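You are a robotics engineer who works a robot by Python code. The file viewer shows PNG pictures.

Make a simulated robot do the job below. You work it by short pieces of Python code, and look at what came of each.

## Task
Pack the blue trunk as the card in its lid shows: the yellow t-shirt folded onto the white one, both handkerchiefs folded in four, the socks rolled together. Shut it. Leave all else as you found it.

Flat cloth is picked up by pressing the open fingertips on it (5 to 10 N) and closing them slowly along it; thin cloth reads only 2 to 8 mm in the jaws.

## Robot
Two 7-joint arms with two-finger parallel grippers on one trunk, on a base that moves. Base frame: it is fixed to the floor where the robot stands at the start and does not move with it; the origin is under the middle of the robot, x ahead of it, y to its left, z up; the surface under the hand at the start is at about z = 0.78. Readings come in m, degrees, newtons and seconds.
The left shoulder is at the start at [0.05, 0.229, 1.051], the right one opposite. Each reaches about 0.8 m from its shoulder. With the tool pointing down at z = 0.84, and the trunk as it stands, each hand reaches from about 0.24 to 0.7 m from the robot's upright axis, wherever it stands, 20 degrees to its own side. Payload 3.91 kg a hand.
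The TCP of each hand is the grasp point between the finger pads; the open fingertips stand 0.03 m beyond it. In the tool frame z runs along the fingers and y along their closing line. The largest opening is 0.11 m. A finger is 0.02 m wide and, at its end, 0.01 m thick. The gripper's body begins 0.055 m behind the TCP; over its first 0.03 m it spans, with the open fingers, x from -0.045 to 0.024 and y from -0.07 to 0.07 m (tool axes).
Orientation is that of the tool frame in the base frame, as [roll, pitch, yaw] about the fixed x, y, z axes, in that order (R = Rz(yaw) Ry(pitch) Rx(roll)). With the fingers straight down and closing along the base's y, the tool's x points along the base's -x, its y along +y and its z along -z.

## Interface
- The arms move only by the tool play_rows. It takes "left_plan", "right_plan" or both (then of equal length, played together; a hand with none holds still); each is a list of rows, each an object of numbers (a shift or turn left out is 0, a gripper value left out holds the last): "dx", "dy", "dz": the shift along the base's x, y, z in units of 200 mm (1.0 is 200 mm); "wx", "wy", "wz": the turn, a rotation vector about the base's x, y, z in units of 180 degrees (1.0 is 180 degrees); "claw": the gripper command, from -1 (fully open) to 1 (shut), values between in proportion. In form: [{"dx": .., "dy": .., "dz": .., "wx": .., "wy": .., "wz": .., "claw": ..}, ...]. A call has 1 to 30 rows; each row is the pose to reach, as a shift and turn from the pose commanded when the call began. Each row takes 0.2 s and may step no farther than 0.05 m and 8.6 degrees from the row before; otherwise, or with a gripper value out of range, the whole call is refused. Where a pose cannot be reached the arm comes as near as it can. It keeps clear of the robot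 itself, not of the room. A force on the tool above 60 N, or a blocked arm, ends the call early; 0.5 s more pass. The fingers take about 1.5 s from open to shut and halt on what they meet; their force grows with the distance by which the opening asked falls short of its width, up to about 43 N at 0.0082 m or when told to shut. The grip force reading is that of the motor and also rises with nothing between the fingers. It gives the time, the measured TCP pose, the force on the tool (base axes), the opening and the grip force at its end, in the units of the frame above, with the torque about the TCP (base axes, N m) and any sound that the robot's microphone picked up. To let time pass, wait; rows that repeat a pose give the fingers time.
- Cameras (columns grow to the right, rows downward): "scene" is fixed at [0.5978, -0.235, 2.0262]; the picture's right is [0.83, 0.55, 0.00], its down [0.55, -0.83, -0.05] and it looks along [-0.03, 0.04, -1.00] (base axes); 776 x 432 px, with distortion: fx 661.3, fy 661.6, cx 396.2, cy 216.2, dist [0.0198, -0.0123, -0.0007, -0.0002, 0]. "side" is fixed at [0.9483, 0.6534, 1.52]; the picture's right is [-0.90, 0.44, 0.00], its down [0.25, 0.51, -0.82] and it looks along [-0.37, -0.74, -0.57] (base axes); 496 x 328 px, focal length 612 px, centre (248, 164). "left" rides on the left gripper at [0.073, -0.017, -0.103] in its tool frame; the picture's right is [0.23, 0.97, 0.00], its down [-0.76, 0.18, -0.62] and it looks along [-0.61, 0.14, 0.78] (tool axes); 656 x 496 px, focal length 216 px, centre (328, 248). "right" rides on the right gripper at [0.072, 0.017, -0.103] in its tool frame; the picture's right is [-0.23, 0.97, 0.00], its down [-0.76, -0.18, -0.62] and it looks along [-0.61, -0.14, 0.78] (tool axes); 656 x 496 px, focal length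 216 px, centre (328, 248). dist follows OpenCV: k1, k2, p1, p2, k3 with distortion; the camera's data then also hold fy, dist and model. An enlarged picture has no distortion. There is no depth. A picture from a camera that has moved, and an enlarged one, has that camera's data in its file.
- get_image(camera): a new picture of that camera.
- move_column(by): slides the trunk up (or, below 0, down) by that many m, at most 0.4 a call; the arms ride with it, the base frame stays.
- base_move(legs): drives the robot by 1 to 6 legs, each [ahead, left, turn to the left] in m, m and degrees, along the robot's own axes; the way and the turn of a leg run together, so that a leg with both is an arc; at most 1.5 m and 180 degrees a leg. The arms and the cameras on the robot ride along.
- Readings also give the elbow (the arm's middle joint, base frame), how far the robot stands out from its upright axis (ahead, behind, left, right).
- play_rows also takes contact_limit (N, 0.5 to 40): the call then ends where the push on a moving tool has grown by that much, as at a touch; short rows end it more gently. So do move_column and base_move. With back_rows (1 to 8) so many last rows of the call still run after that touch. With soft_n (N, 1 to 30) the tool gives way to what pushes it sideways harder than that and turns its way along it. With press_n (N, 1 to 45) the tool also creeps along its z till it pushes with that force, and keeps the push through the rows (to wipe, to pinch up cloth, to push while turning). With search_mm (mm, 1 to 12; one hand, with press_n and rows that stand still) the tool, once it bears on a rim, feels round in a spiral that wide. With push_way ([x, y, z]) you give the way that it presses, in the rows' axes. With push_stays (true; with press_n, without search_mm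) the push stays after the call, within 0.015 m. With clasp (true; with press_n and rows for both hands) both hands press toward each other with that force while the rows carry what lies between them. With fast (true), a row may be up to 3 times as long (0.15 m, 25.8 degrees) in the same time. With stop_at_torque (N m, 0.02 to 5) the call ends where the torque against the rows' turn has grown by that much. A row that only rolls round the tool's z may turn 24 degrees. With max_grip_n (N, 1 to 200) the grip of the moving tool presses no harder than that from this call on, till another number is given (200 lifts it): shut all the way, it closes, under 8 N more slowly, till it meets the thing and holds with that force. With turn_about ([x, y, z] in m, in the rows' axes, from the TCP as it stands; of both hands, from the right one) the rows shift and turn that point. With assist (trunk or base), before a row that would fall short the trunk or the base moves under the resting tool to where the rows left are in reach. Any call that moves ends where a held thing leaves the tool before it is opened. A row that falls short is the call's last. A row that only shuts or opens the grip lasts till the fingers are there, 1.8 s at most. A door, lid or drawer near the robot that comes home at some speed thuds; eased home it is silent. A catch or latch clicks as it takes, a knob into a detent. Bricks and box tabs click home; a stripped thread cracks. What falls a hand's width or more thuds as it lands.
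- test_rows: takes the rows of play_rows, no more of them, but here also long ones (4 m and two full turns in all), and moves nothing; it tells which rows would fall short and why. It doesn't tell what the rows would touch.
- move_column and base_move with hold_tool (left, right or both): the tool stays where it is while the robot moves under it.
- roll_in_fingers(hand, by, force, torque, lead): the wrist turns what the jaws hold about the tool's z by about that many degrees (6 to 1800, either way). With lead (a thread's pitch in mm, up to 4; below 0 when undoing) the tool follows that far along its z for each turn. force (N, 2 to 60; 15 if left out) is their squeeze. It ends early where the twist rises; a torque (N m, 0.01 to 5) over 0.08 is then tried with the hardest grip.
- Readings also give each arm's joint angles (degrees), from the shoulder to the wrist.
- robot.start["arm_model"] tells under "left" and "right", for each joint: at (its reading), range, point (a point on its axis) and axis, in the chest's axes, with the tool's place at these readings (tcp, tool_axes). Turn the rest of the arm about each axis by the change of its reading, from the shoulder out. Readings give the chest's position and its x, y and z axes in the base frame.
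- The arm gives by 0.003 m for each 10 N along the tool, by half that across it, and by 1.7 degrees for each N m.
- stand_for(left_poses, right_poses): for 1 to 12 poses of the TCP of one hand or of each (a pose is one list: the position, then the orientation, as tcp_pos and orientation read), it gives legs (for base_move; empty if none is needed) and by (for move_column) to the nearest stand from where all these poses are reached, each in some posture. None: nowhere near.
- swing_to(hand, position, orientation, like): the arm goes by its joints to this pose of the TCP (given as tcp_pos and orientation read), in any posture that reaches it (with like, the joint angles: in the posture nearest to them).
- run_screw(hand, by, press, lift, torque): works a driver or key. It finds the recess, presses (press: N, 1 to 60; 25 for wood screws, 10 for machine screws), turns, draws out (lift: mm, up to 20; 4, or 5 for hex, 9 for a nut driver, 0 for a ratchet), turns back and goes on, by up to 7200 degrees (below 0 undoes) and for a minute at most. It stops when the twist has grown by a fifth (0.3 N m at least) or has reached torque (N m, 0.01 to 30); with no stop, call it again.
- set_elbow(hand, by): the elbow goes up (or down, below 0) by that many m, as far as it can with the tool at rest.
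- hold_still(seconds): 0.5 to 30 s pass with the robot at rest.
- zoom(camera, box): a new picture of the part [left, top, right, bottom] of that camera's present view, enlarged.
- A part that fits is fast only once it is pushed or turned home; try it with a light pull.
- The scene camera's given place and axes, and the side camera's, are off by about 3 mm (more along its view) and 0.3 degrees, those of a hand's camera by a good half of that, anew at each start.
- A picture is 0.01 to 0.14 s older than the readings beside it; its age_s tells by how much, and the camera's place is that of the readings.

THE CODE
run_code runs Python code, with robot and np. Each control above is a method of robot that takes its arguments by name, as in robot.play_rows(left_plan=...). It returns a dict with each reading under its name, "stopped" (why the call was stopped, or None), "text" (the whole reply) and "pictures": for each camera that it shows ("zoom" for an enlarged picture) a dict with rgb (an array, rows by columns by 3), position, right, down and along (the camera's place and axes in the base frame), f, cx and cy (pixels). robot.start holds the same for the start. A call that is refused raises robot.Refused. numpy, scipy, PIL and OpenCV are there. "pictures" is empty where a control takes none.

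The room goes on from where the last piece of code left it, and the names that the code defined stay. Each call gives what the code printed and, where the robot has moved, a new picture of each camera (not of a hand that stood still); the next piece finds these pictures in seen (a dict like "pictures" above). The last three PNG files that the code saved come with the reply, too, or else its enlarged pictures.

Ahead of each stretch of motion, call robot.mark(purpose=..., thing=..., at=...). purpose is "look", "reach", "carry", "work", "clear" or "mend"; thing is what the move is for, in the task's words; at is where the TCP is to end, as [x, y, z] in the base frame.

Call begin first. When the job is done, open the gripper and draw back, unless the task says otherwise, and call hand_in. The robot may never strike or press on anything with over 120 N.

Request:
begin()

```text
The code runs in /workdir/runs/start0.
clock: 0.0
left_tcp_pos: [0.4481, -0.0071, 0.9459]
left_orientation: [179.6, -0.2, 179.7]
left_wrist_force: [0.0, 0.0, 0.0]
left_ft_torque: [0.0, 0.0, 0.0]
left_grip_width: 0.11
left_grasp_force: 0.1
left_joint angles: [98.5, 12.1, -85.5, 86.5, -82.0, 97.1, -105.1]
left_elbow: [0.3541, 0.2739, 1.0981]
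right_tcp_pos: [0.3433, -0.3305, 0.9563]
right_orientation: [179.7, -0.3, -179.8]
right_wrist_force: [0.0, 0.0, 0.0]
right_ft_torque: [0.0, 0.0, 0.0]
right_grip_width: 0.11
right_grasp_force: 0.0
right_joint angles: [-11.7, 118.3, 17.7, 123.1, 116.3, -78.7, 37.5]
right_elbow: [0.0997, -0.4988, 1.197]
trunk travel left (down, up): [-0.271, 0.232]
robot x, y, heading: [0.0023, 0.0001, -0.1]
stands out: [0.49, 0.3, 0.34, 0.57]
chest position: [-0.0001, -0.0, 1.0515]
chest axes: [[1.0, 0.0, 0.0], [0.0, 1.0, 0.0], [0.0, 0.0, 1.0]]
at 0 s; pictures: scene, right, left, side
```

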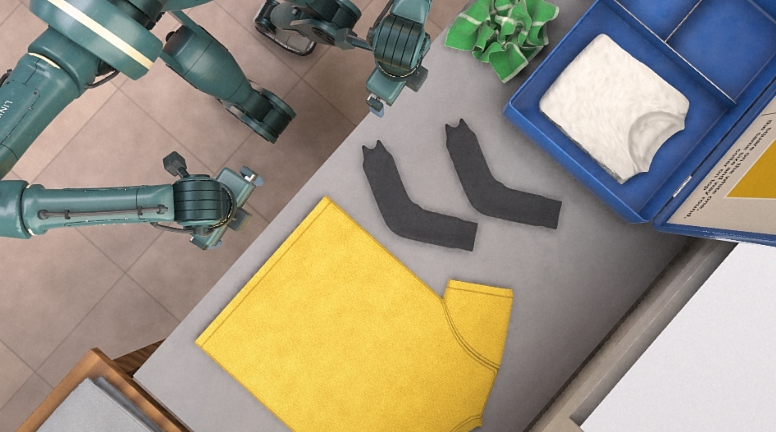

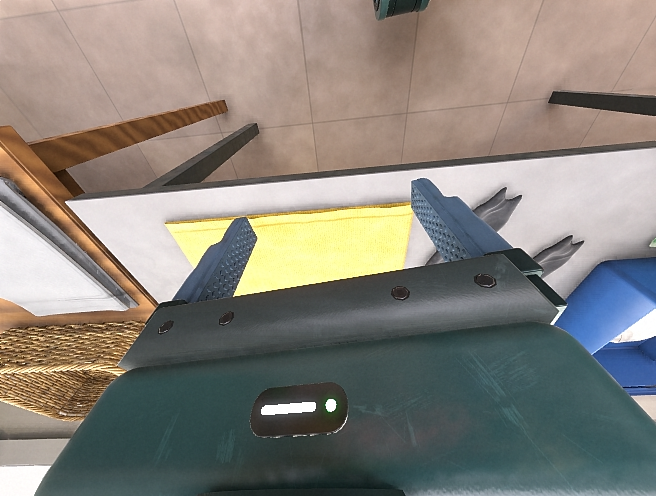

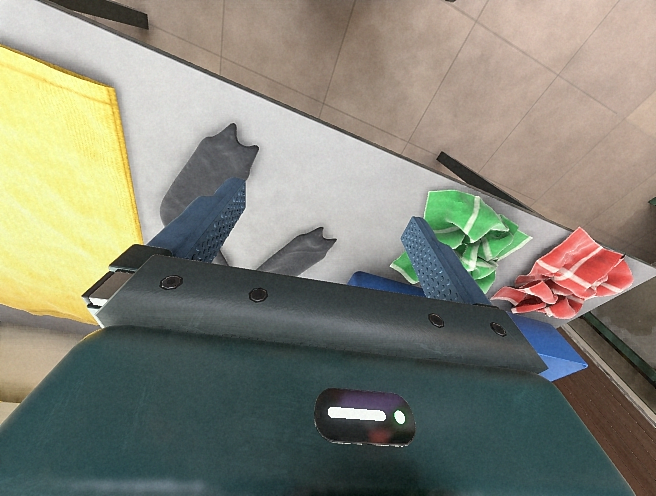

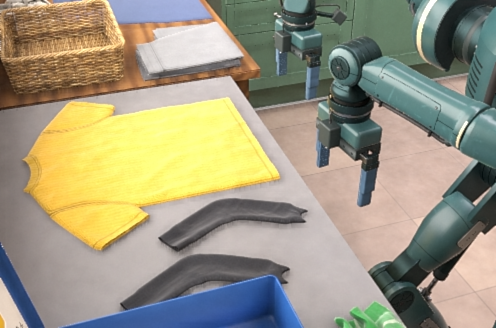

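```python
import json
print(robot.start.keys())
print({k:(v if k not in('pictures','text','arm_model') else '') for k,v in robot.start.items()})
print(json.dumps(robot.start['arm_model'],default=str))
for c,p in robot.start['pictures'].items():
    print(c,{k:v for k,v in p.items() if k!='rgb'})
z=robot.zoom(camera='scene',box=[630,80,776,260])
z=robot.zoom(camera='scene',box=[480,0,776,260])
```

```text
dict_keys(['stopped', 'text', 'clock', 'left_tcp_pos', 'left_orientation', 'left_wrist_force', 'left_ft_torque', 'left_grip_width', 'left_grasp_force', 'left_joint angles', 'left_elbow', 'right_tcp_pos', 'right_orientation', 'right_wrist_force', 'right_ft_torque', 'right_grip_width', 'right_grasp_force', 'right_joint angles', 'right_elbow', 'trunk travel left (down, up)', 'robot x, y, heading', 'stands out', 'chest position', 'chest axes', 'pictures', 'arm_model'])
{'stopped': None, 'text': '', 'clock': 0.0, 'left_tcp_pos': [0.4481, -0.0071, 0.9459], 'left_orientation': [179.6, -0.2, 179.7], 'left_wrist_force': [0.0, 0.0, 0.0], 'left_ft_torque': [0.0, 0.0, 0.0], 'left_grip_width': 0.11, 'left_grasp_force': 0.1, 'left_joint angles': [98.5, 12.1, -85.5, 86.5, -82.0, 97.1, -105.1], 'left_elbow': [0.3541, 0.2739, 1.0981], 'right_tcp_pos': [0.3433, -0.3305, 0.9563], 'right_orientation': [179.7, -0.3, -179.8], 'right_wrist_force': [0.0, 0.0, 0.0], 'right_ft_torque': [0.0, 0.0, 0.0], 'right_grip_width': 0.11, 'right_grasp_force': 0.0, 'right_joint angles': [-11.7, 118.3, 17.7, 123.1, 116.3, -78.7, 37.5], 'right_elbow': [0.0997, -0.4988, 1.197], 'trunk travel left (down, up)': [-0.271, 0.232], 'robot x, y, heading': [0.0023, 0.0001, -0.1], 'stands out': [0.49, 0.3, 0.34, 0.57], 'chest position': [-0.0001, -0.0, 1.0515], 'chest axes': [[1.0, 0.0, 0.0], [0.0, 1.0, 0.0], [0.0, 0.0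, 1.0]], 'pictures': '', 'arm_model': ''}
{"left": {"at": [98.49, 12.09, -85.53, 86.53, -81.95, 97.12, -105.09], "range": [[-66.0, 170.0], [-23.0, 147.0], [-147.0, 147.0], [2.0, 144.0], [-164.0, 164.0], [-115.0, 115.0], [-172.0, 172.0]], "point": [[0.05, 0.1646, 0.0], [0.05, 0.229, 0.0], [0.1399, 0.2485, 0.0134], [0.3537, 0.2744, 0.0469], [0.3971, 0.1876, 0.0608], [0.4487, -0.0083, 0.0846], [0.4486, -0.0079, 0.0296]], "axis": [[0.0, -1.0, 0.0], [-0.1476, 0.0, 0.989], [-0.9671, -0.2095, -0.1443], [0.1633, -0.0762, -0.9836], [-0.2532, 0.9604, -0.1164], [0.967, 0.2548, -0.0015], [0.0034, -0.0069, 1.0]], "slides": [false, false, false, false, false, false, false], "tcp": [0.4481, -0.007, -0.1054], "tool_axes": [[-1.0, 0.0057, 0.0034], [0.0057, 1.0, 0.0069], [-0.0034, 0.0069, -1.0]]}, "right": {"at": [-11.72, 118.34, 17.68, 123.12, 116.25, -78.67, 37.55], "range": [[-66.0, 170.0], [-23.0, 147.0], [-147.0, 147.0], [2.0, 144.0], [-164.0, 164.0], [-115.0, 115.0], [-172.0, 172.0]], "point": [[0.05, -0.1646, 0.0], [0.05, -0.229, 0.0], [0.059, -0.3109, 0.0432], [0.0996, -0.499, 0.1455], [0.1864, -0.4544, 0.1351], [0.3443, -0.3316, 0.0949], [0.344, -0.3313, 0.0399]], "axis": [[0.0, -1.0, 0.0], [-0.9792, 0.0, 0.2031], [0.0964, -0.8801, 0.4648], [-0.1271, 0.4523, 0.8828], [0.7741, 0.6017, -0.1968], [0.6124, -0.7905, -0.008], [-0.0051, 0.0061, -1.0]], "slides": [false, false, false, false, false, false, false], "tcp": [0.3433, -0.3305, -0.0951], "tool_axes": [[-1.0, -0.0038, 0.0051], [-0.0037, 1.0, 0.0061], [-0.0051, 0.0061, -1.0]]}}
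scene {'position': array([ 0.5978, -0.235 ,  2.0262]), 'right': array([0.832 , 0.5548, 0.    ]), 'down': array([ 0.5542, -0.831 , -0.048 ]), 'along': array([-0.0266,  0.0399, -0.9988]), 'f': 661.3, 'cx': 396.2, 'cy': 216.2, 'fy': 661.6, 'dist': array([ 0.0198, -0.0123, -0.0007, -0.0002,  0.    ]), 'model': 'radial', 'age_s': 0.09}
right {'position': array([ 0.2707, -0.3151,  1.0598]), 'right': array([0.2226, 0.9749, 0.0047]), 'down': array([ 0.7659, -0.1779,  0.6178]), 'along': array([ 0.6031, -0.134 , -0.7863]), 'f': 216.4, 'cx': 328.0, 'cy': 248.0, 'age_s': 0.032}
left {'position': array([ 0.3763, -0.0243,  1.0494]), 'right': array([-0.2226,  0.9749,  0.0078]), 'down': array([0.7648, 0.1697, 0.6215]), 'along': array([ 0.6045,  0.1443, -0.7834]), 'f': 216.4, 'cx': 328.0, 'cy': 248.0, 'age_s': 0.021}
side {'position': array([0.9483, 0.6534, 1.52  ]), 'right': array([-0.8965,  0.443 ,  0.    ]), 'down': array([ 0.2507,  0.5072, -0.8245]), 'along': array([-0.3653, -0.7392, -0.5658]), 'f': 612.1, 'cx': 248.0, 'cy': 164.0, 'age_s': 0.089}
at 0 s; pictures: 002_zoom.png, 003_zoom.png
```

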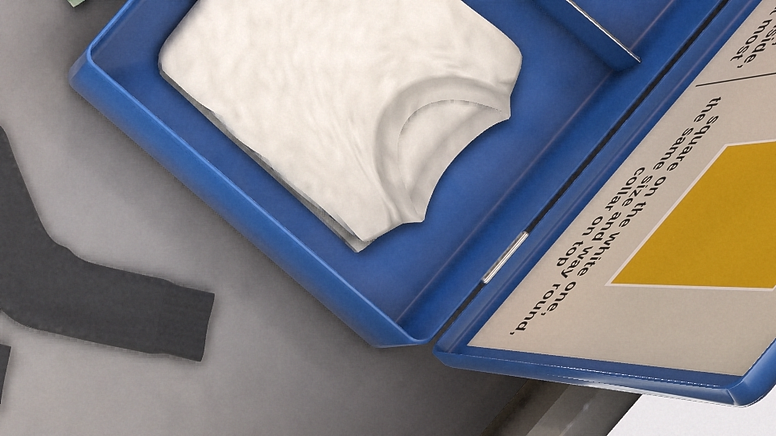

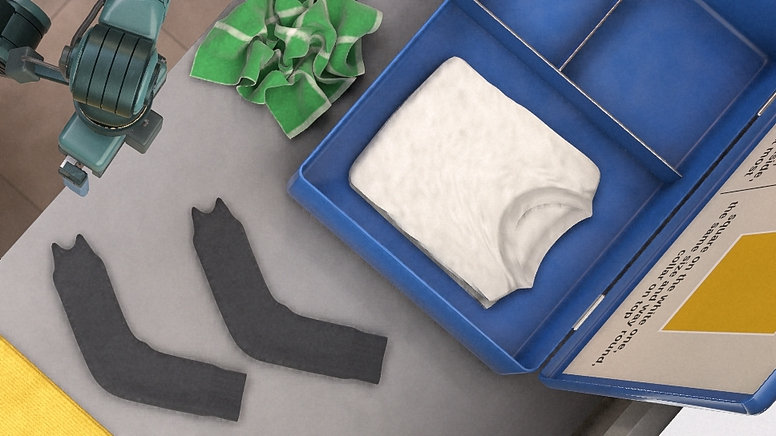

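```python
import cv2
from PIL import Image
from scipy.spatial.transform import Rotation as Rot
def proj(p,P):
    P=np.asarray(P,float); d=P-p['position']
    x=d@p['right'];y=d@p['down'];z=d@p['along']
    z=np.where(z>1e-4,z,np.nan)
    x=x/z;y=y/z
    if 'dist' in p and p['dist'] is not None:
        k1,k2,p1,p2,k3=p['dist'];r2=x*x+y*y
        s=1+k1*r2+k2*r2*r2+k3*r2**3
        x,y=x*s+2*p1*x*y+p2*(r2+2*x*x),y*s+p1*(r2+2*y*y)+2*p2*x*y
    return np.stack([p['cx']+p['f']*x,p['cy']+p.get('fy',p['f'])*y],-1)
def ray(p,u,v):
    x=(u-p['cx'])/p['f'];y=(v-p['cy'])/p.get('fy',p['f'])
    if 'dist' in p and p['dist'] is not None:
        q=cv2.undistortPoints(np.array([[[x,y]]],float),np.eye(3),np.array(p['dist'],float))[0,0];x,y=q
    d=p['along']+x*p['right']+y*p['down'];return d/np.linalg.norm(d)
def onz(p,u,v,z=0.78):
    d=ray(p,u,v);return p['position']+d*(z-p['position'][2])/d[2]
def tri(*obs):
    A=np.zeros((3,3));b=np.zeros(3)
    for p,u,v in obs:
        d=ray(p,u,v);M=np.eye(3)-np.outer(d,d);A+=M;b+=M@p['position']
    X=np.linalg.solve(A,b)
    return X,[float(np.linalg.norm(np.cross(X-p['position'],ray(p,u,v)))) for p,u,v in obs]
def ortho(p,xr,yr,z=0.78,res=0.001,grid=0.05,name=None):
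    # picture: up = +x, left = +y
    xs=np.arange(xr[1],xr[0],-res);ys=np.arange(yr[1],yr[0],-res)
    X,Y=np.meshgrid(xs,ys,indexing='ij')
    uv=proj(p,np.stack([X,Y,np.full_like(X,z)],-1)); uv=np.nan_to_num(uv,nan=-1e4).astype(np.float32)
    im=cv2.remap(p['rgb'],uv[...,0]-0.5,uv[...,1]-0.5,cv2.INTER_CUBIC)
    im=np.ascontiguousarray(im)
    if grid:
        ov=im.copy()
        for x in np.arange(np.ceil(xr[0]/grid)*grid,xr[1],grid):
            r=int(round((xr[1]-x)/res));cv2.line(ov,(0,r),(im.shape[1],r),(0,255,255),1)
        for y in np.arange(np.ceil(yr[0]/grid)*grid,yr[1],grid):
            c=int(round((yr[1]-y)/res));cv2.line(ov,(c,0),(c,im.shape[0]),(0,255,255),1)
        im=cv2.addWeighted(ov,0.3,im,0.7,0)
        for x in np.arange(np.ceil(xr[0]/grid)*grid,xr[1],grid):
            r=int(round((xr[1]-x)/res));cv2.putText(im,'%.2f'%x,(2,r-2),0,0.4,(255,0,0),1)
        for y in np.arange(np.ceil(yr[0]/grid)*grid,yr[1],grid):
            c=int(round((yr[1]-y)/res));cv2.putText(im,'%.2f'%y,(c+1,12),0,0.35,(255,0,0),1)
    if name: Image.fromarray(im).save(name)
    return im
S0=robot.start['pictures']
ortho(S0['scene'],(0.2,1.25),(-0.9,0.65),res=0.00125,name='o1.png')
ortho(S0['side'],(0.2,1.25),(-0.9,0.65),res=0.00125,name='o2.png')
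ortho(S0['left'],(0.2,1.0),(-0.5,0.8),res=0.00125,name='o3.png')
```

```text
at 0 s; pictures: o1.png, o2.png, o3.png
```

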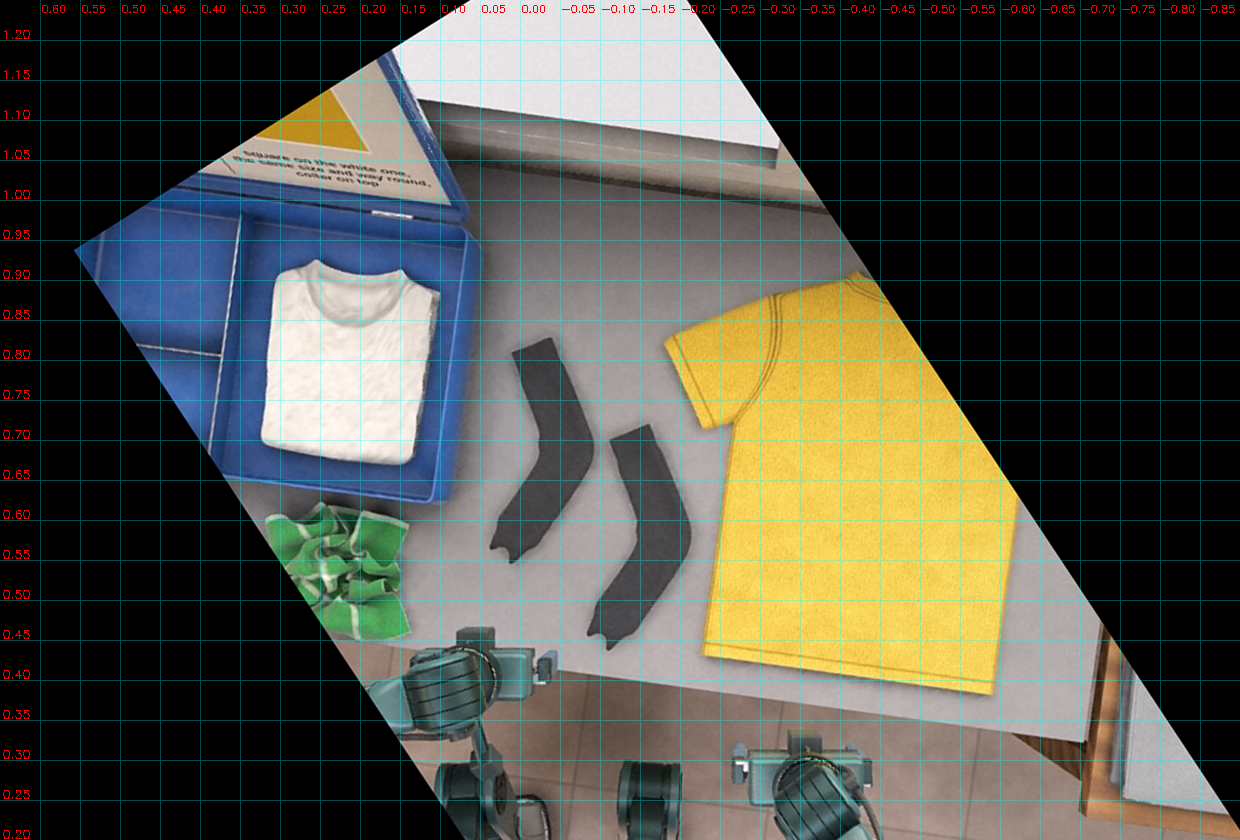

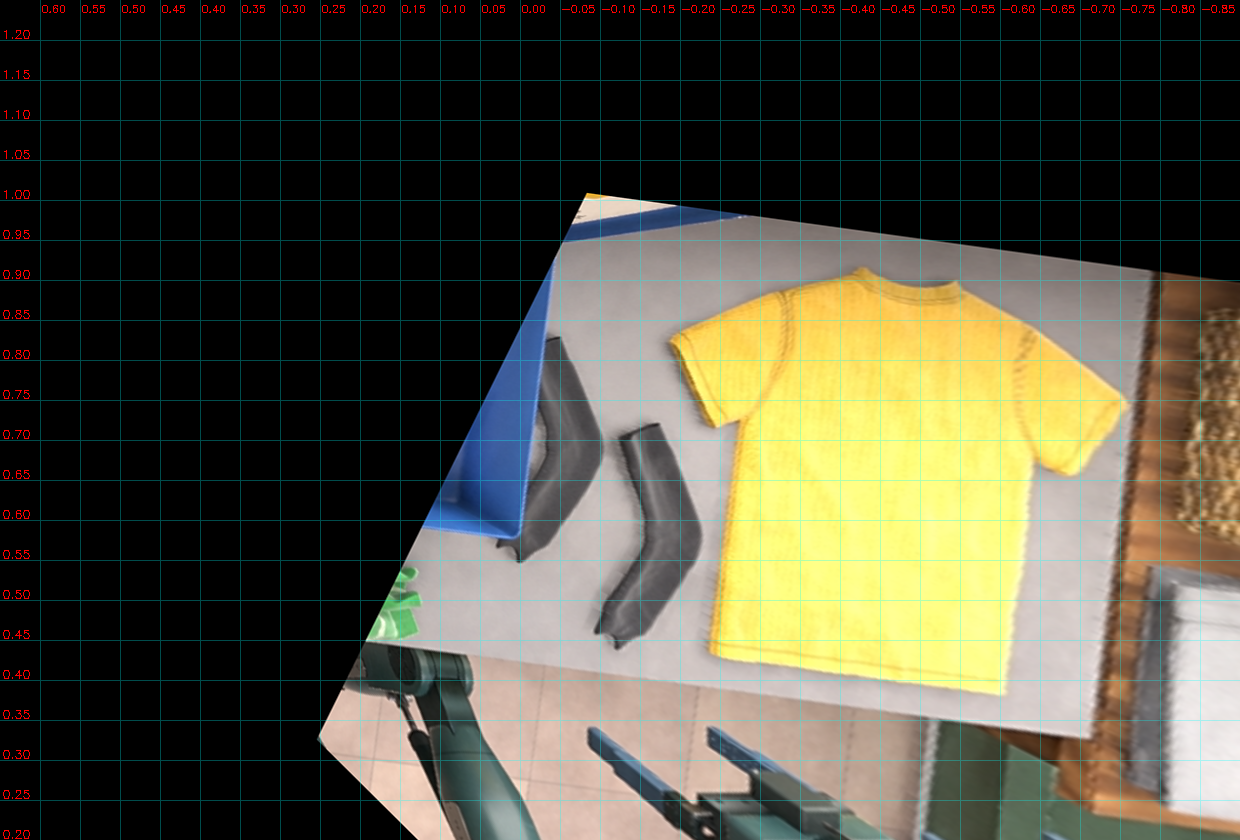

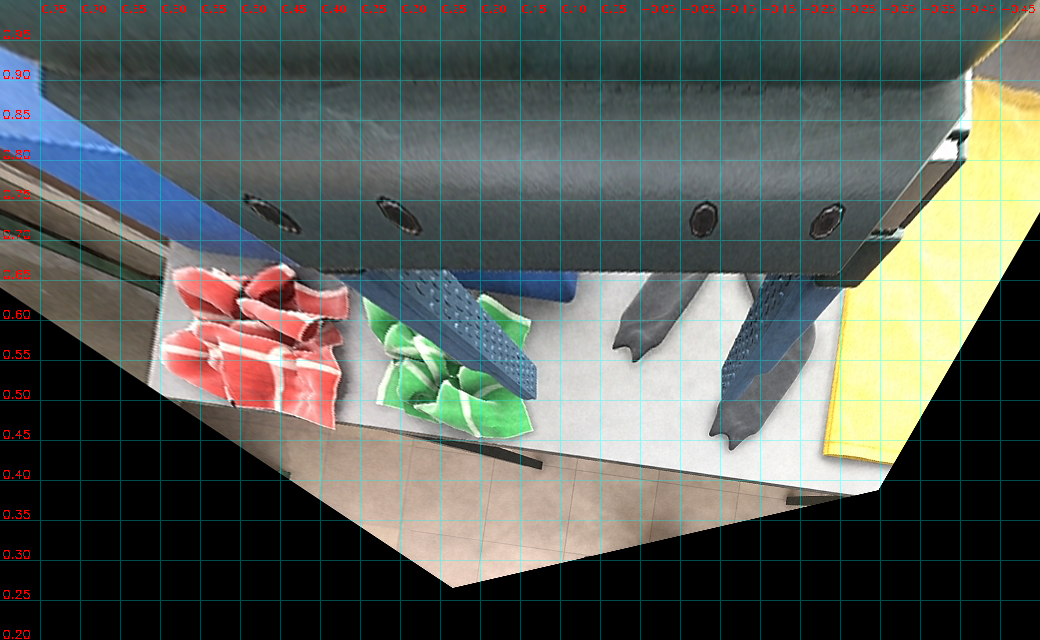

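```python
import time
z1=robot.zoom(camera='side',box=[0,90,170,260])
z2=robot.zoom(camera='side',box=[110,180,330,328])
z3=robot.zoom(camera='left',box=[380,150,656,380])
```

```text
at 0 s; pictures: 004_zoom.png, 005_zoom.png, 006_zoom.png
```

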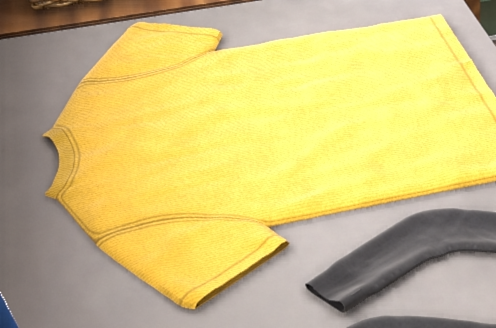

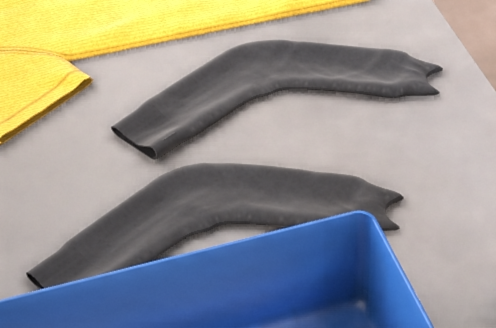

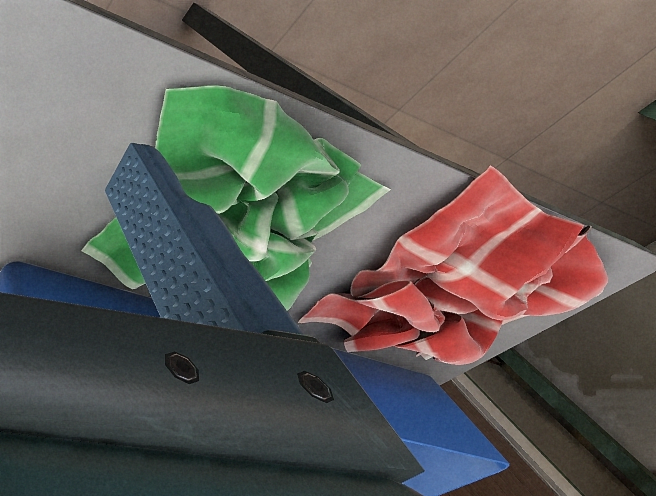

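```python
z4=robot.zoom(camera='scene',box=[0,0,400,220])
z5=robot.zoom(camera='side',box=[300,100,496,328])
z6=robot.zoom(camera='scene',box=[400,300,600,432])
```

```text
at 0 s; pictures: 007_zoom.png, 008_zoom.png, 009_zoom.png
```

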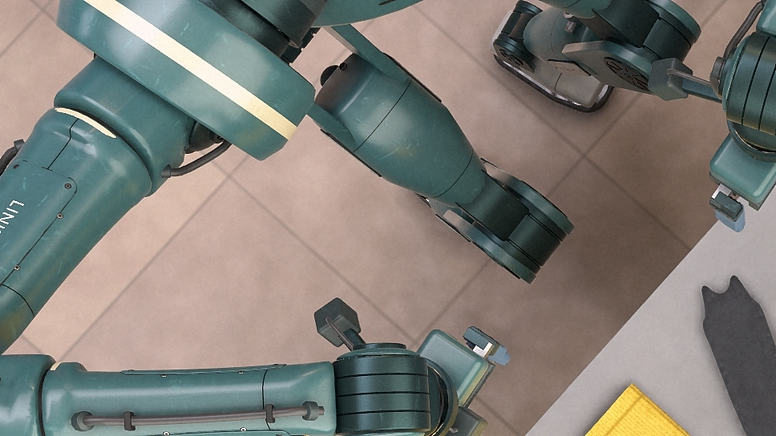

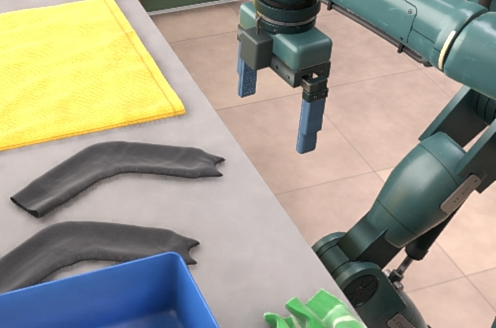

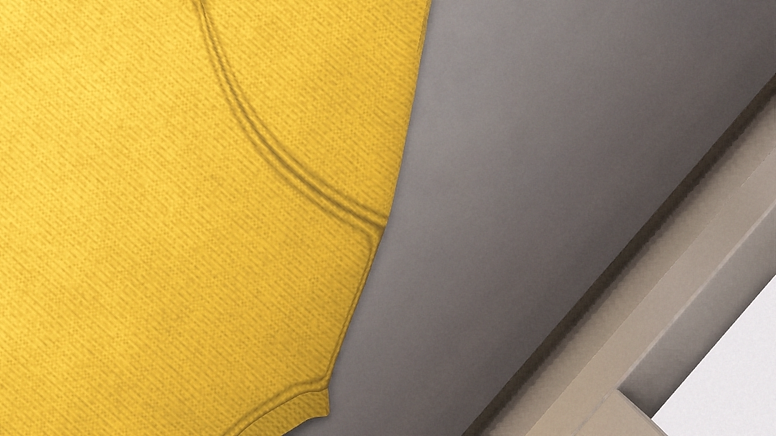

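```python
from scipy.spatial.transform import Slerp
cur=dict(robot.start)
def upd(r):
    global cur,last
    last=r
    for k,v in r.items():
        if k not in('pictures',): cur[k]=v
    return r
def RPY(o): return Rot.from_euler('xyz',o,degrees=True)
def pose(h): return np.array(cur[h+'_tcp_pos'],float),RPY(cur[h+'_orientation'])
R0=RPY([180,0,180])
def Rz(a): return Rot.from_euler('z',a,degrees=True)
def Rv(ax,a):
    ax=np.asarray(ax,float);return Rot.from_rotvec(ax/np.linalg.norm(ax)*np.radians(a))
def down(yaw=0,tilt=0,toward=None):
    # fingers down, yaw about z; then tips lean by tilt deg toward azimuth 'toward' (deg, base frame)
    R=Rz(yaw)*R0
    if tilt:
        a=np.radians(yaw if toward is None else toward)
        R=Rv([np.sin(a),-np.cos(a),0],tilt)*R
    return R
def claw_of(w): return float(np.clip(1-2*w/0.11,-1,1))
CMD={h:pose(h) for h in('left','right')}
CLAW={'left':-1.0,'right':-1.0}
def sync(*hs):
    for h in hs or('left','right'): CMD[h]=pose(h)
def mkrows(h,seq):
    p0,r0=CMD[h];rows=[]
    for p,r,c in seq:
        d=(np.asarray(p)-p0)/0.2;w=(r*r0.inv()).as_rotvec()/np.pi
        row=dict(dx=float(d[0]),dy=float(d[1]),dz=float(d[2]),wx=float(w[0]),wy=float(w[1]),wz=float(w[2]))
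        if c is not None: row['claw']=float(c)
        rows.append(row)
    return rows
def brief(r=None):
    r=r or cur
    print('t',r.get('clock'),'stopped',r.get('stopped'),'base',r.get('robot x, y, heading'),'chest',r.get('chest position'))
    for h in('left','right'):
        print(' ',h,r.get(h+'_tcp_pos'),r.get(h+'_orientation'),'F',r.get(h+'_wrist_force'),'w',r.get(h+'_grip_width'),'g',r.get(h+'_grasp_force'),'q',r.get(h+'_joint angles'),'el',r.get(h+'_elbow'))
def test(left=None,right=None):
    kw={}
    if left: kw['left_plan']=mkrows('left',left)
    if right: kw['right_plan']=mkrows('right',right)
    r=robot.test_rows(**kw);return r['text']
print(test(left=[([0.50,0.05,1.08],down(10,65),None)]))
print(test(left=[([0.56,0.10,1.10],down(10,65),None)]))
print(test(left=[([0.56,0.10,1.10],down(0,65),None)]))
print(down(10,65).as_matrix())
```

```text
every row is in reach
every row is in reach
every row is in reach
[[-4.16197741e-01 -1.73648178e-01  8.92538935e-01]
 [-7.33868910e-02  9.84807753e-01  1.57378696e-01]
 [-9.06307787e-01  1.52655666e-16 -4.22618262e-01]]
at 0 s; pictures: scene, side
```

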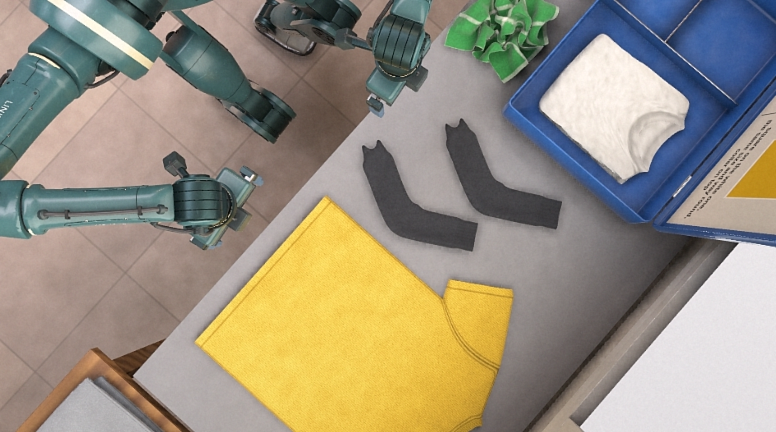

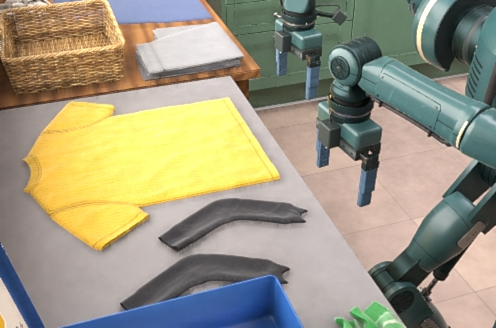

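```python
def interp(starts,segs,step=0.04,ang=7.5):
    # starts: {h:(p,R,c)}; segs: list of {h:(p,R,c)} (+ optional 'n'); None keeps
    out={h:[] for h in starts};st=dict(starts)
    for s in segs:
        tg={}
        n=s.get('n',1)
        for h in st:
            p,R,c=st[h]
            if h in s and s[h] is not None:
                q=s[h];P=np.asarray(q[0],float) if q[0] is not None else p
                Q=q[1] if len(q)>1 and q[1] is not None else R
                C=q[2] if len(q)>2 and q[2] is not None else c
            else: P,Q,C=p,R,c
            tg[h]=(P,Q,C)
            n=max(n,int(np.ceil(np.linalg.norm(P-p)/s.get('step',step)-1e-6)),int(np.ceil(np.degrees((Q*R.inv()).magnitude())/s.get('ang',ang)-1e-6)))
        for i in range(1,n+1):
            t=i/n
            for h in st:
                p,R,c=st[h];P,Q,C=tg[h]
                out[h].append((p+(P-p)*t,Rot.from_rotvec((Q*R.inv()).as_rotvec()*t)*R,c+(C-c)*t))
        st=tg
    return out
def play(seqs,verbose=True,**kw):
    n=len(next(iter(seqs.values())));i=0
    nch=int(np.ceil(n/30));ch=int(np.ceil(n/nch))
    while i<n:
        part={h:s[i:i+ch] for h,s in seqs.items()}
        r=upd(robot.play_rows(**{h+'_plan':mkrows(h,s) for h,s in part.items()},**kw))
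        for h,s in part.items():
            CMD[h]=(np.array(s[-1][0]),s[-1][1]);CLAW[h]=s[-1][2]
        if r['stopped'] or kw.get('press_n') or kw.get('soft_n'):
            sync(*part.keys())
            if r['stopped']:
                print('STOPPED',r['stopped']);break
        for h,s in part.items():
            e=np.linalg.norm(pose(h)[0]-s[-1][0])
            if e>0.006 and not (kw.get('press_n') or kw.get('soft_n')): print('  off by',h,round(e,4))
        i+=ch
    if verbose: brief(r)
    return r
def go(*segs,step=0.04,ang=7.5,verbose=True,dry=False,**kw):
    hs=[h for h in('left','right') if any(h in s for s in segs)]
    seqs=interp({h:(CMD[h][0],CMD[h][1],CLAW[h]) for h in hs},segs,step,ang)
    if dry:
        n=len(seqs[hs[0]]);idx=np.unique(np.linspace(0,n-1,min(n,30)).round().astype(int))
        return n,test(**{h:[seqs[h][i] for i in idx] for h in hs})
    return play(seqs,verbose,**kw)
robot.mark(purpose='look',thing='the card in the lid of the blue trunk',at=[0.54,0.08,1.10])
r=go({'left':([0.54,0.08,1.10],down(8,65))})
print(r['text'])
```

```text
t 2.4 stopped None base [0.0023, 0.0001, -0.1] chest [-0.0001, -0.0, 1.0515]
  left [0.5396, 0.08, 1.1005] [179.7, 65.2, -172.4] F [-0.1, -0.1, 0.0] w 0.11 g 0.2 q [115.7, 26.7, -94.1, 109.5, -131.1, 89.7, -89.8] el [0.3079, 0.3508, 1.174]
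  right [0.3433, -0.3305, 0.9563] [179.6, -0.3, -179.8] F [0.0, -0.3, 0.1] w 0.11 g 0.0 q [-11.7, 118.3, 17.7, 123.1, 116.3, -78.7, 37.5] el [0.0997, -0.4988, 1.197]
clock: 2.4
left_tcp_pos: [0.5396, 0.08, 1.1005]
left_orientation: [179.7, 65.2, -172.4]
left_wrist_force: [-0.1, -0.1, 0.0]
left_ft_torque: [-0.12, 0.01, 0.08]
left_grip_width: 0.11
left_grasp_force: 0.2
left_joint angles: [115.7, 26.7, -94.1, 109.5, -131.1, 89.7, -89.8]
left_elbow: [0.3079, 0.3508, 1.174]
right_tcp_pos: [0.3433, -0.3305, 0.9563]
right_orientation: [179.6, -0.3, -179.8]
right_wrist_force: [0.0, -0.3, 0.1]
right_ft_torque: [0.04, 0.0, 0.0]
right_grip_width: 0.11
right_grasp_force: 0.0
right_joint angles: [-11.7, 118.3, 17.7, 123.1, 116.3, -78.7, 37.5]
right_elbow: [0.0997, -0.4988, 1.197]
left joints allow a turn about the tool's z of: [100.0, -290.0]
trunk travel left (down, up): [-0.271, 0.232]
robot x, y, heading: [0.0023, 0.0001, -0.1]
stands out: [0.58, 0.3, 0.41, 0.57]
chest position: [-0.0001, -0.0, 1.0515]
chest axes: [[1.0, 0.0, 0.0], [0.0, 1.0, 0.0001], [0.0, -0.0001, 1.0]]
at 2 s; pictures: scene, left, side
```

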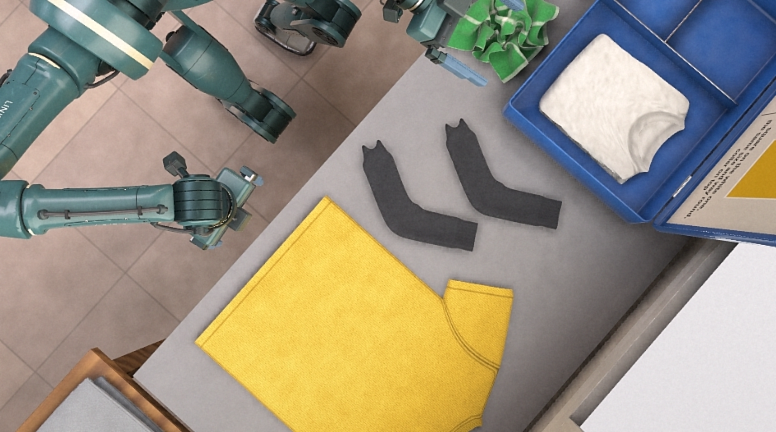

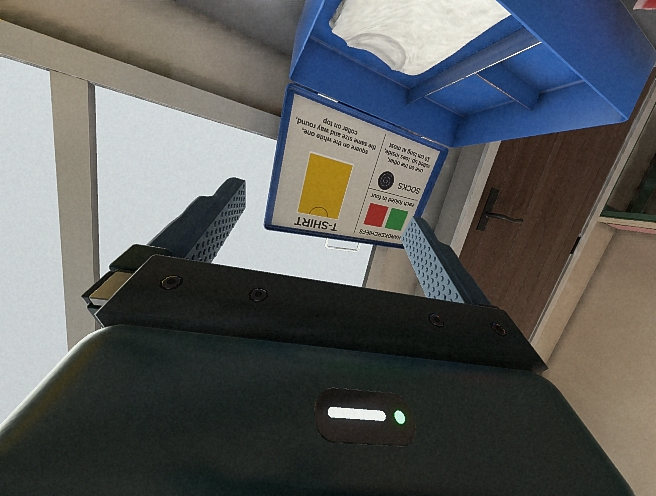

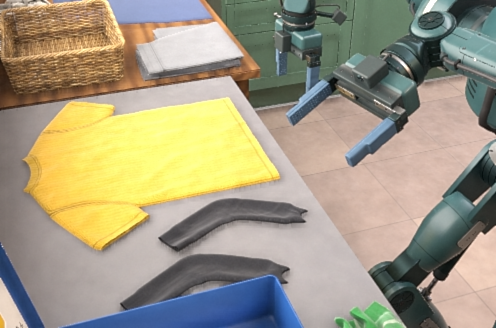

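```python
L1=seen['left']
def zm(cam,box,name=None,rot=False,scale=1,gain=1):
    p=robot.zoom(camera=cam,box=[int(b) for b in box])['pictures']['zoom']
    if name:
        im=p['rgb']
        if gain!=1: im=(255*(im/255.)**(1/gain)).astype(np.uint8)
        if rot: im=im[::-1,::-1]
        im=cv2.resize(np.ascontiguousarray(im),None,fx=scale,fy=scale,interpolation=cv2.INTER_CUBIC)
        Image.fromarray(im).save(name)
    return p
zc=zm('left',[245,80,475,260],'card.png',True,2,1.3)
zt=zm('left',[280,0,656,200],'trunk.png',False,2,1.3)
zl=zm('left',[290,200,400,280],'latch.png',True,1.5,1.0)
```

```text
at 2 s; pictures: card.png, trunk.png, latch.png
```

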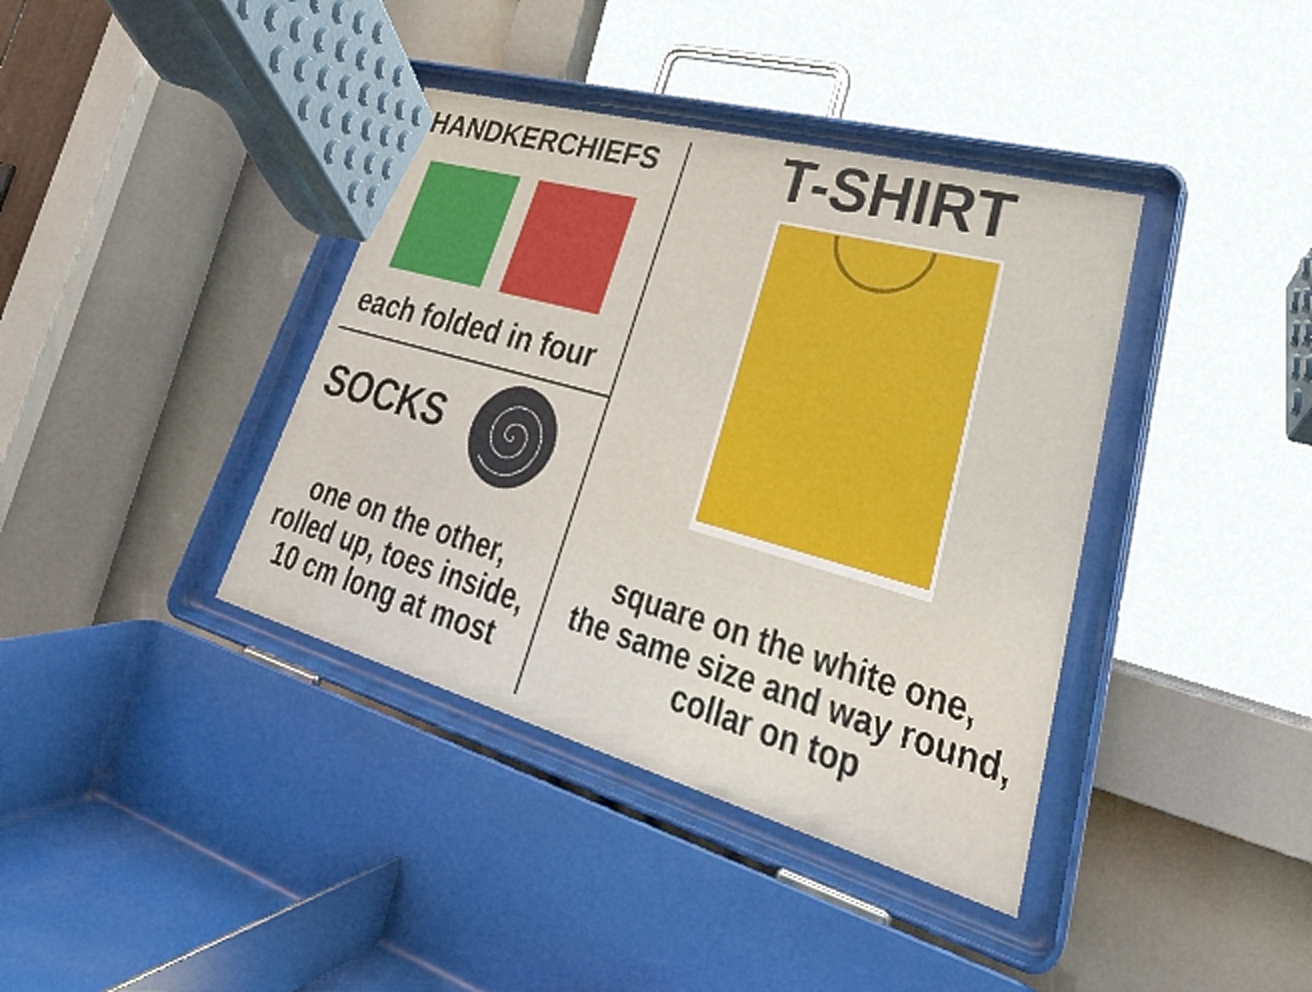

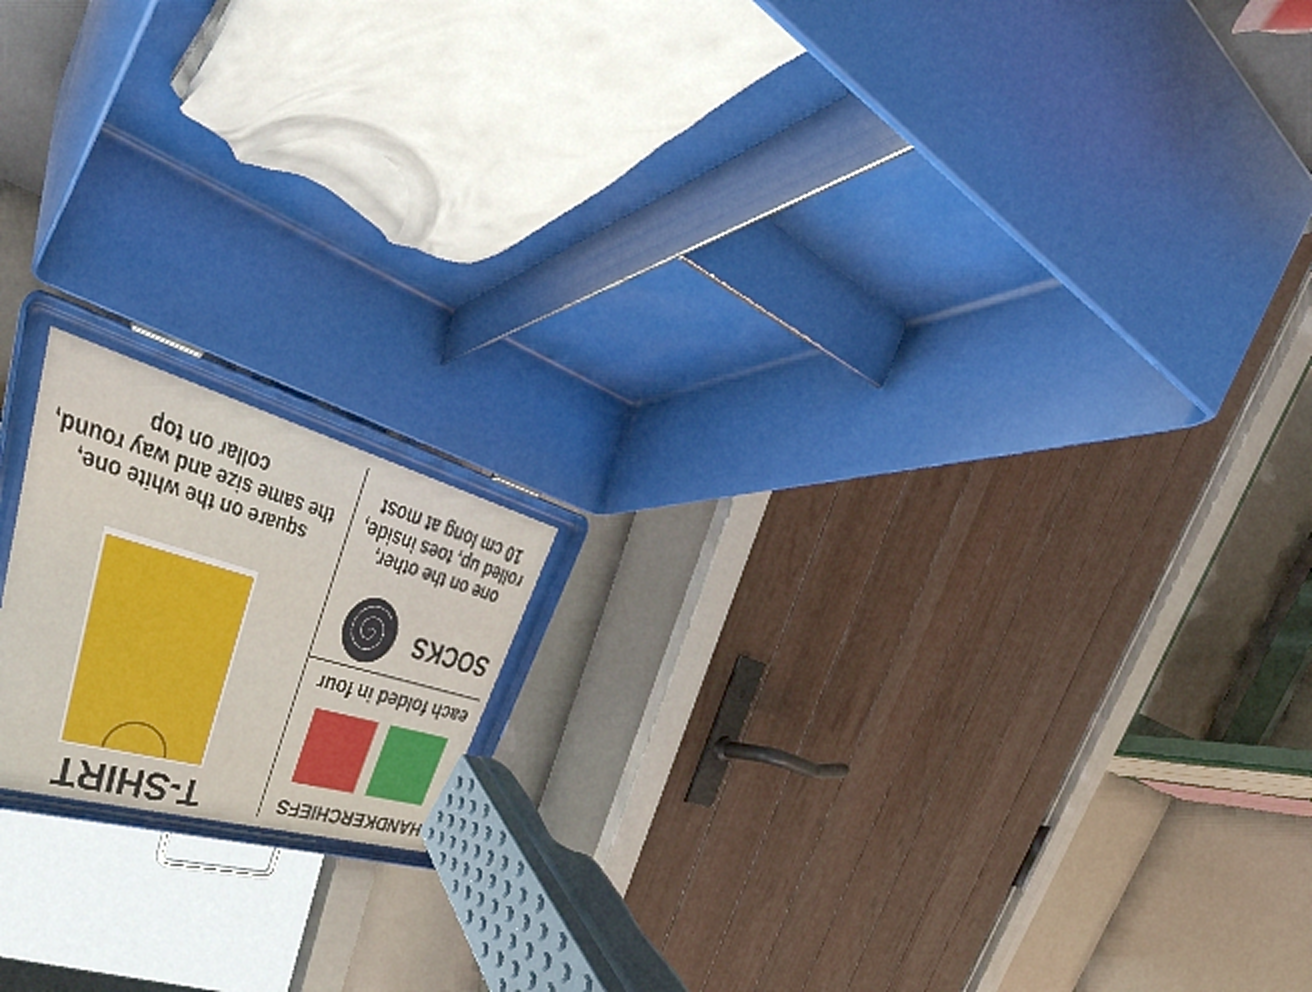

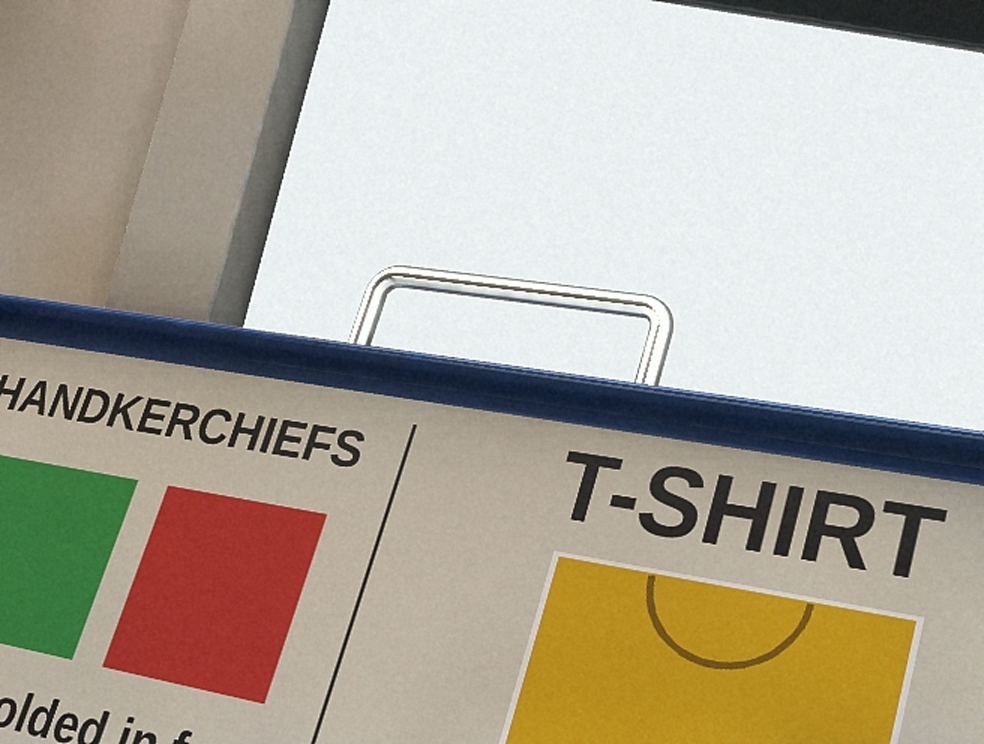

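```python
zs=zm('scene',[480,0,776,260],'zs.png',False,2,1.2)
zd=zm('side',[0,220,330,328],'zd.png',False,2,1.0)
print(zs['rgb'].shape,zd['rgb'].shape,zt['rgb'].shape)
```

```text
(436, 776, 3) (328, 496, 3) (496, 656, 3)
at 2 s; pictures: zs.png, zd.png
```

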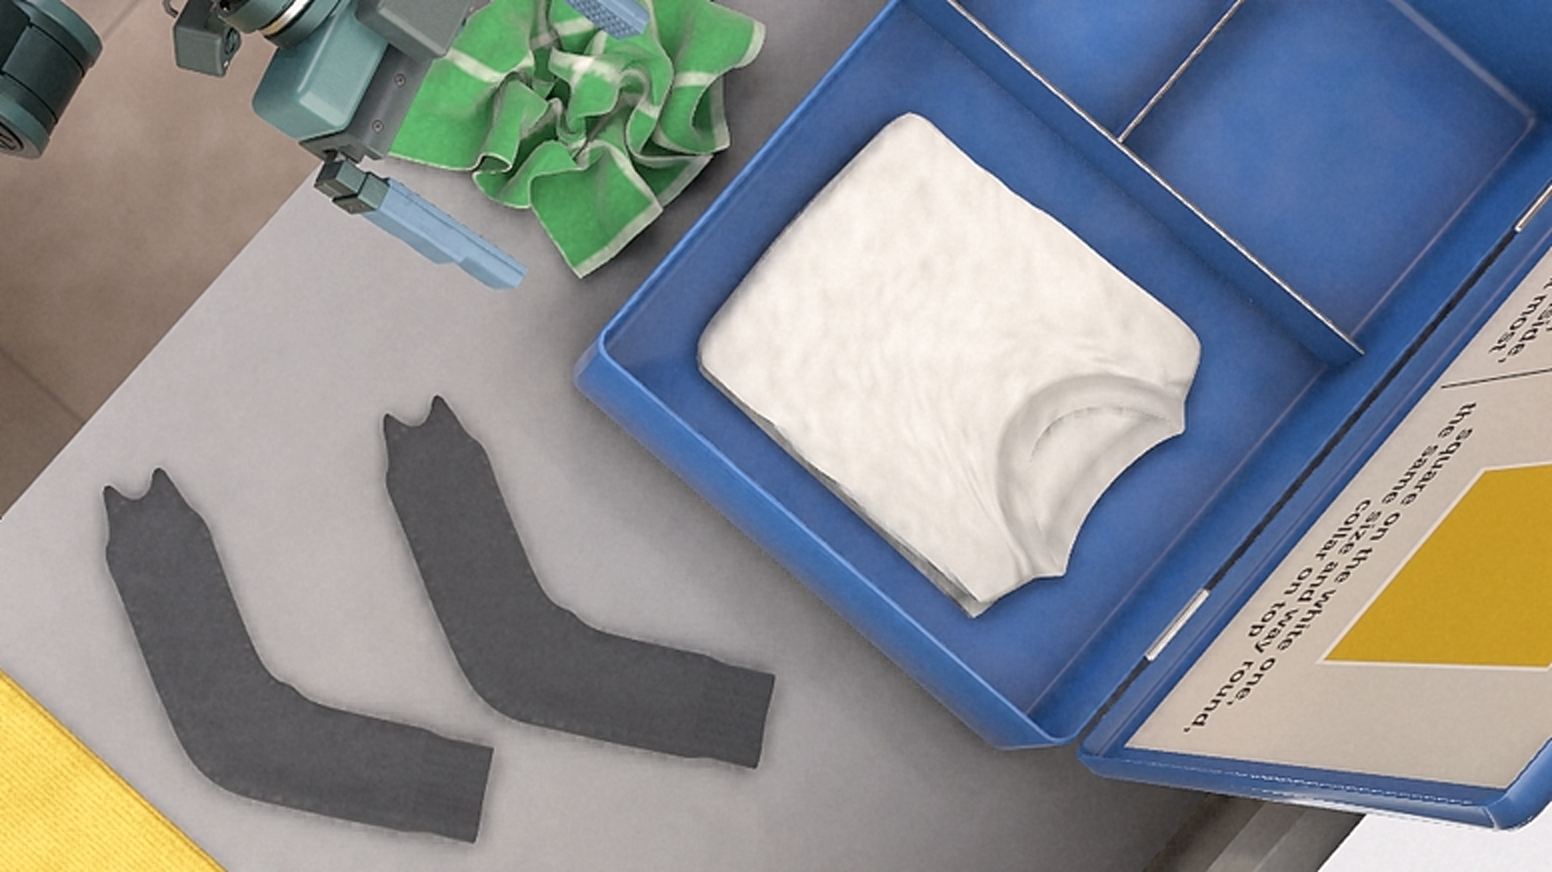

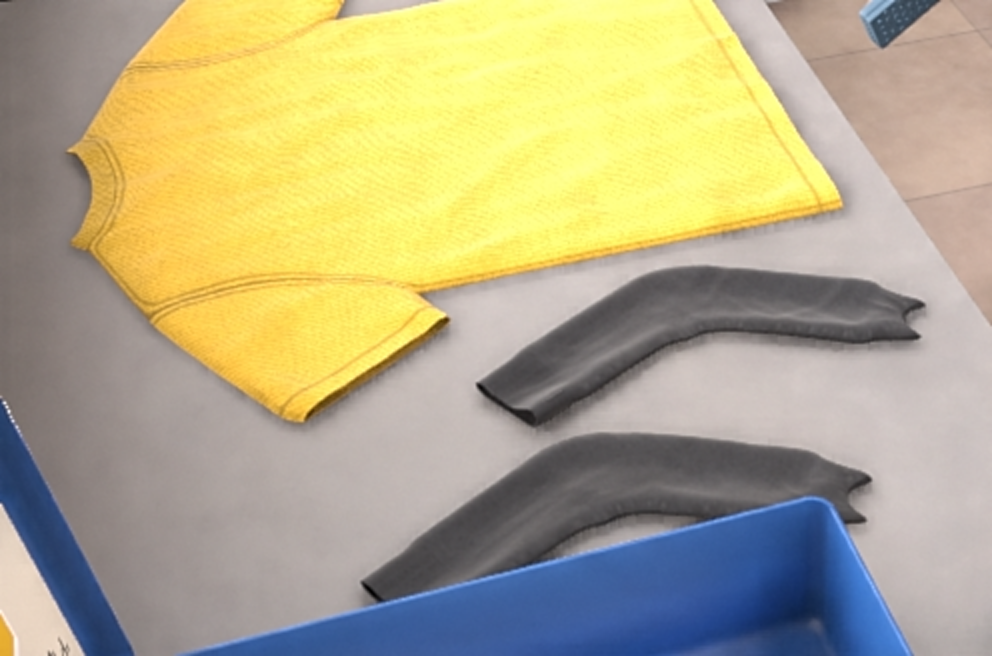

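```python
np.set_printoptions(precision=4,suppress=True,linewidth=160)
def T(name,*o):
    X,e=tri(*[(p,u/2,v/2) for p,u,v in o]);print(name,X,np.round(e,4));return X
T('rim near right',(zs,602,340),(zd,818,499))
T('rim far right',(zs,1062,740),(zt,36,272))
T('div T',(zs,1120,143),(zt,680,257))
T('div far',(zs,1362,353),(zt,443,362))
T('floor far left',(zs,1536,122),(zt,636,403))
T('white collar R',(zs,1064,575),(zt,238,160))
T('white collar L',(zs,1184,431),(zt,388,240))
T('white corner R',(zs,985,602),(zt,181,109))
T('white corner R low',(zs,974,616),(zt,171,82))
T('hinge R a',(zs,1150,657),(zt,132,327))
T('hinge R b',(zs,1205,591),(zt,201,354))
T('card BR',(zs,1125,747),(zt,51,328))
T('yellow pic BR',(zs,1320,662),(zt,105,528))
X,e=tri((zs,1498/2,789/2),(zc,656-1143/2,496-196/2));print('card TR',X,e)
T('sock1 toe a',(zs,108,487),(zd,925,303))
T('sock1 toe b',(zs,160,468),(zd,920,337))
T('sock1 cuff a',(zs,474,842),(zd,477,385))
T('sock1 cuff b',(zs,492,749),(zd,534,424))
T('sock2 toe a',(zs,388,415),(zd,871,479))
T('sock2 cuff a',(zs,756,767),(zd,362,583))
for n,u,v in[('rim far left',598,514),('rim near left',1213,416)]: print(n,onz(zt,u/2,v/2,0.89))
print('div left',onz(zt,881/2,386/2,0.83))
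```

```text
rim near right [0.6255 0.0881 0.875 ] [0.0035 0.0035]
rim far right [0.9379 0.0472 0.8642] [0.0022 0.0022]
div T [0.8014 0.3561 0.8158] [0.0005 0.0005]
div far [0.975  0.3311 0.8156] [0.0008 0.0008]
floor far left [0.9956 0.5134 0.7847] [0.0007 0.0007]
white collar R [0.9117 0.1451 0.7881] [0.0012 0.0012]
white collar L [0.924  0.2496 0.7887] [0.0021 0.0021]
white corner R [0.8813 0.1055 0.7953] [0.0016 0.0016]
white corner R low [0.8827 0.0983 0.7854] [0.0016 0.0016]
hinge R a [0.9514 0.1081 0.8694] [0.0019 0.0019]
hinge R b [0.9571 0.1543 0.8686] [0.0011 0.0011]
card BR [0.9625 0.0595 0.8801] [0.001 0.001]
yellow pic BR [0.9855 0.1174 0.9805] [0.0019 0.0019]
card TR [0.9963 0.051  1.1749] [0.0007652302175651882, 0.0007652302175652427]
sock1 toe a [ 0.4418 -0.1102  0.7893] [0.0024 0.0024]
sock1 toe b [ 0.46   -0.085   0.7871] [0.0027 0.0027]
sock1 cuff a [ 0.7216 -0.1619  0.7887] [0.0025 0.0025]
sock1 cuff b [ 0.7025 -0.1137  0.7895] [0.0036 0.0036]
sock2 toe a [0.5496 0.0109 0.7883] [0.0023 0.0023]
sock2 cuff a [ 0.8289 -0.0398  0.7888] [0.0021 0.0021]
rim far left [0.9381 0.465  0.89  ]
rim near left [0.6526 0.4982 0.89  ]
div left [0.8029 0.5135 0.83  ]
at 2 s; pictures: none, as the robot has not moved
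```

```python
za=zm('side',[300,0,496,328],'za.png',False,2.5,1.3)
zb=zm('scene',[0,0,400,220],'zb.png',False,2,1.3)
zr=zm('right',[0,0,656,330],'zr.png',False,2,1.3)
```

```text
at 2 s; pictures: za.png, zb.png, zr.png
```

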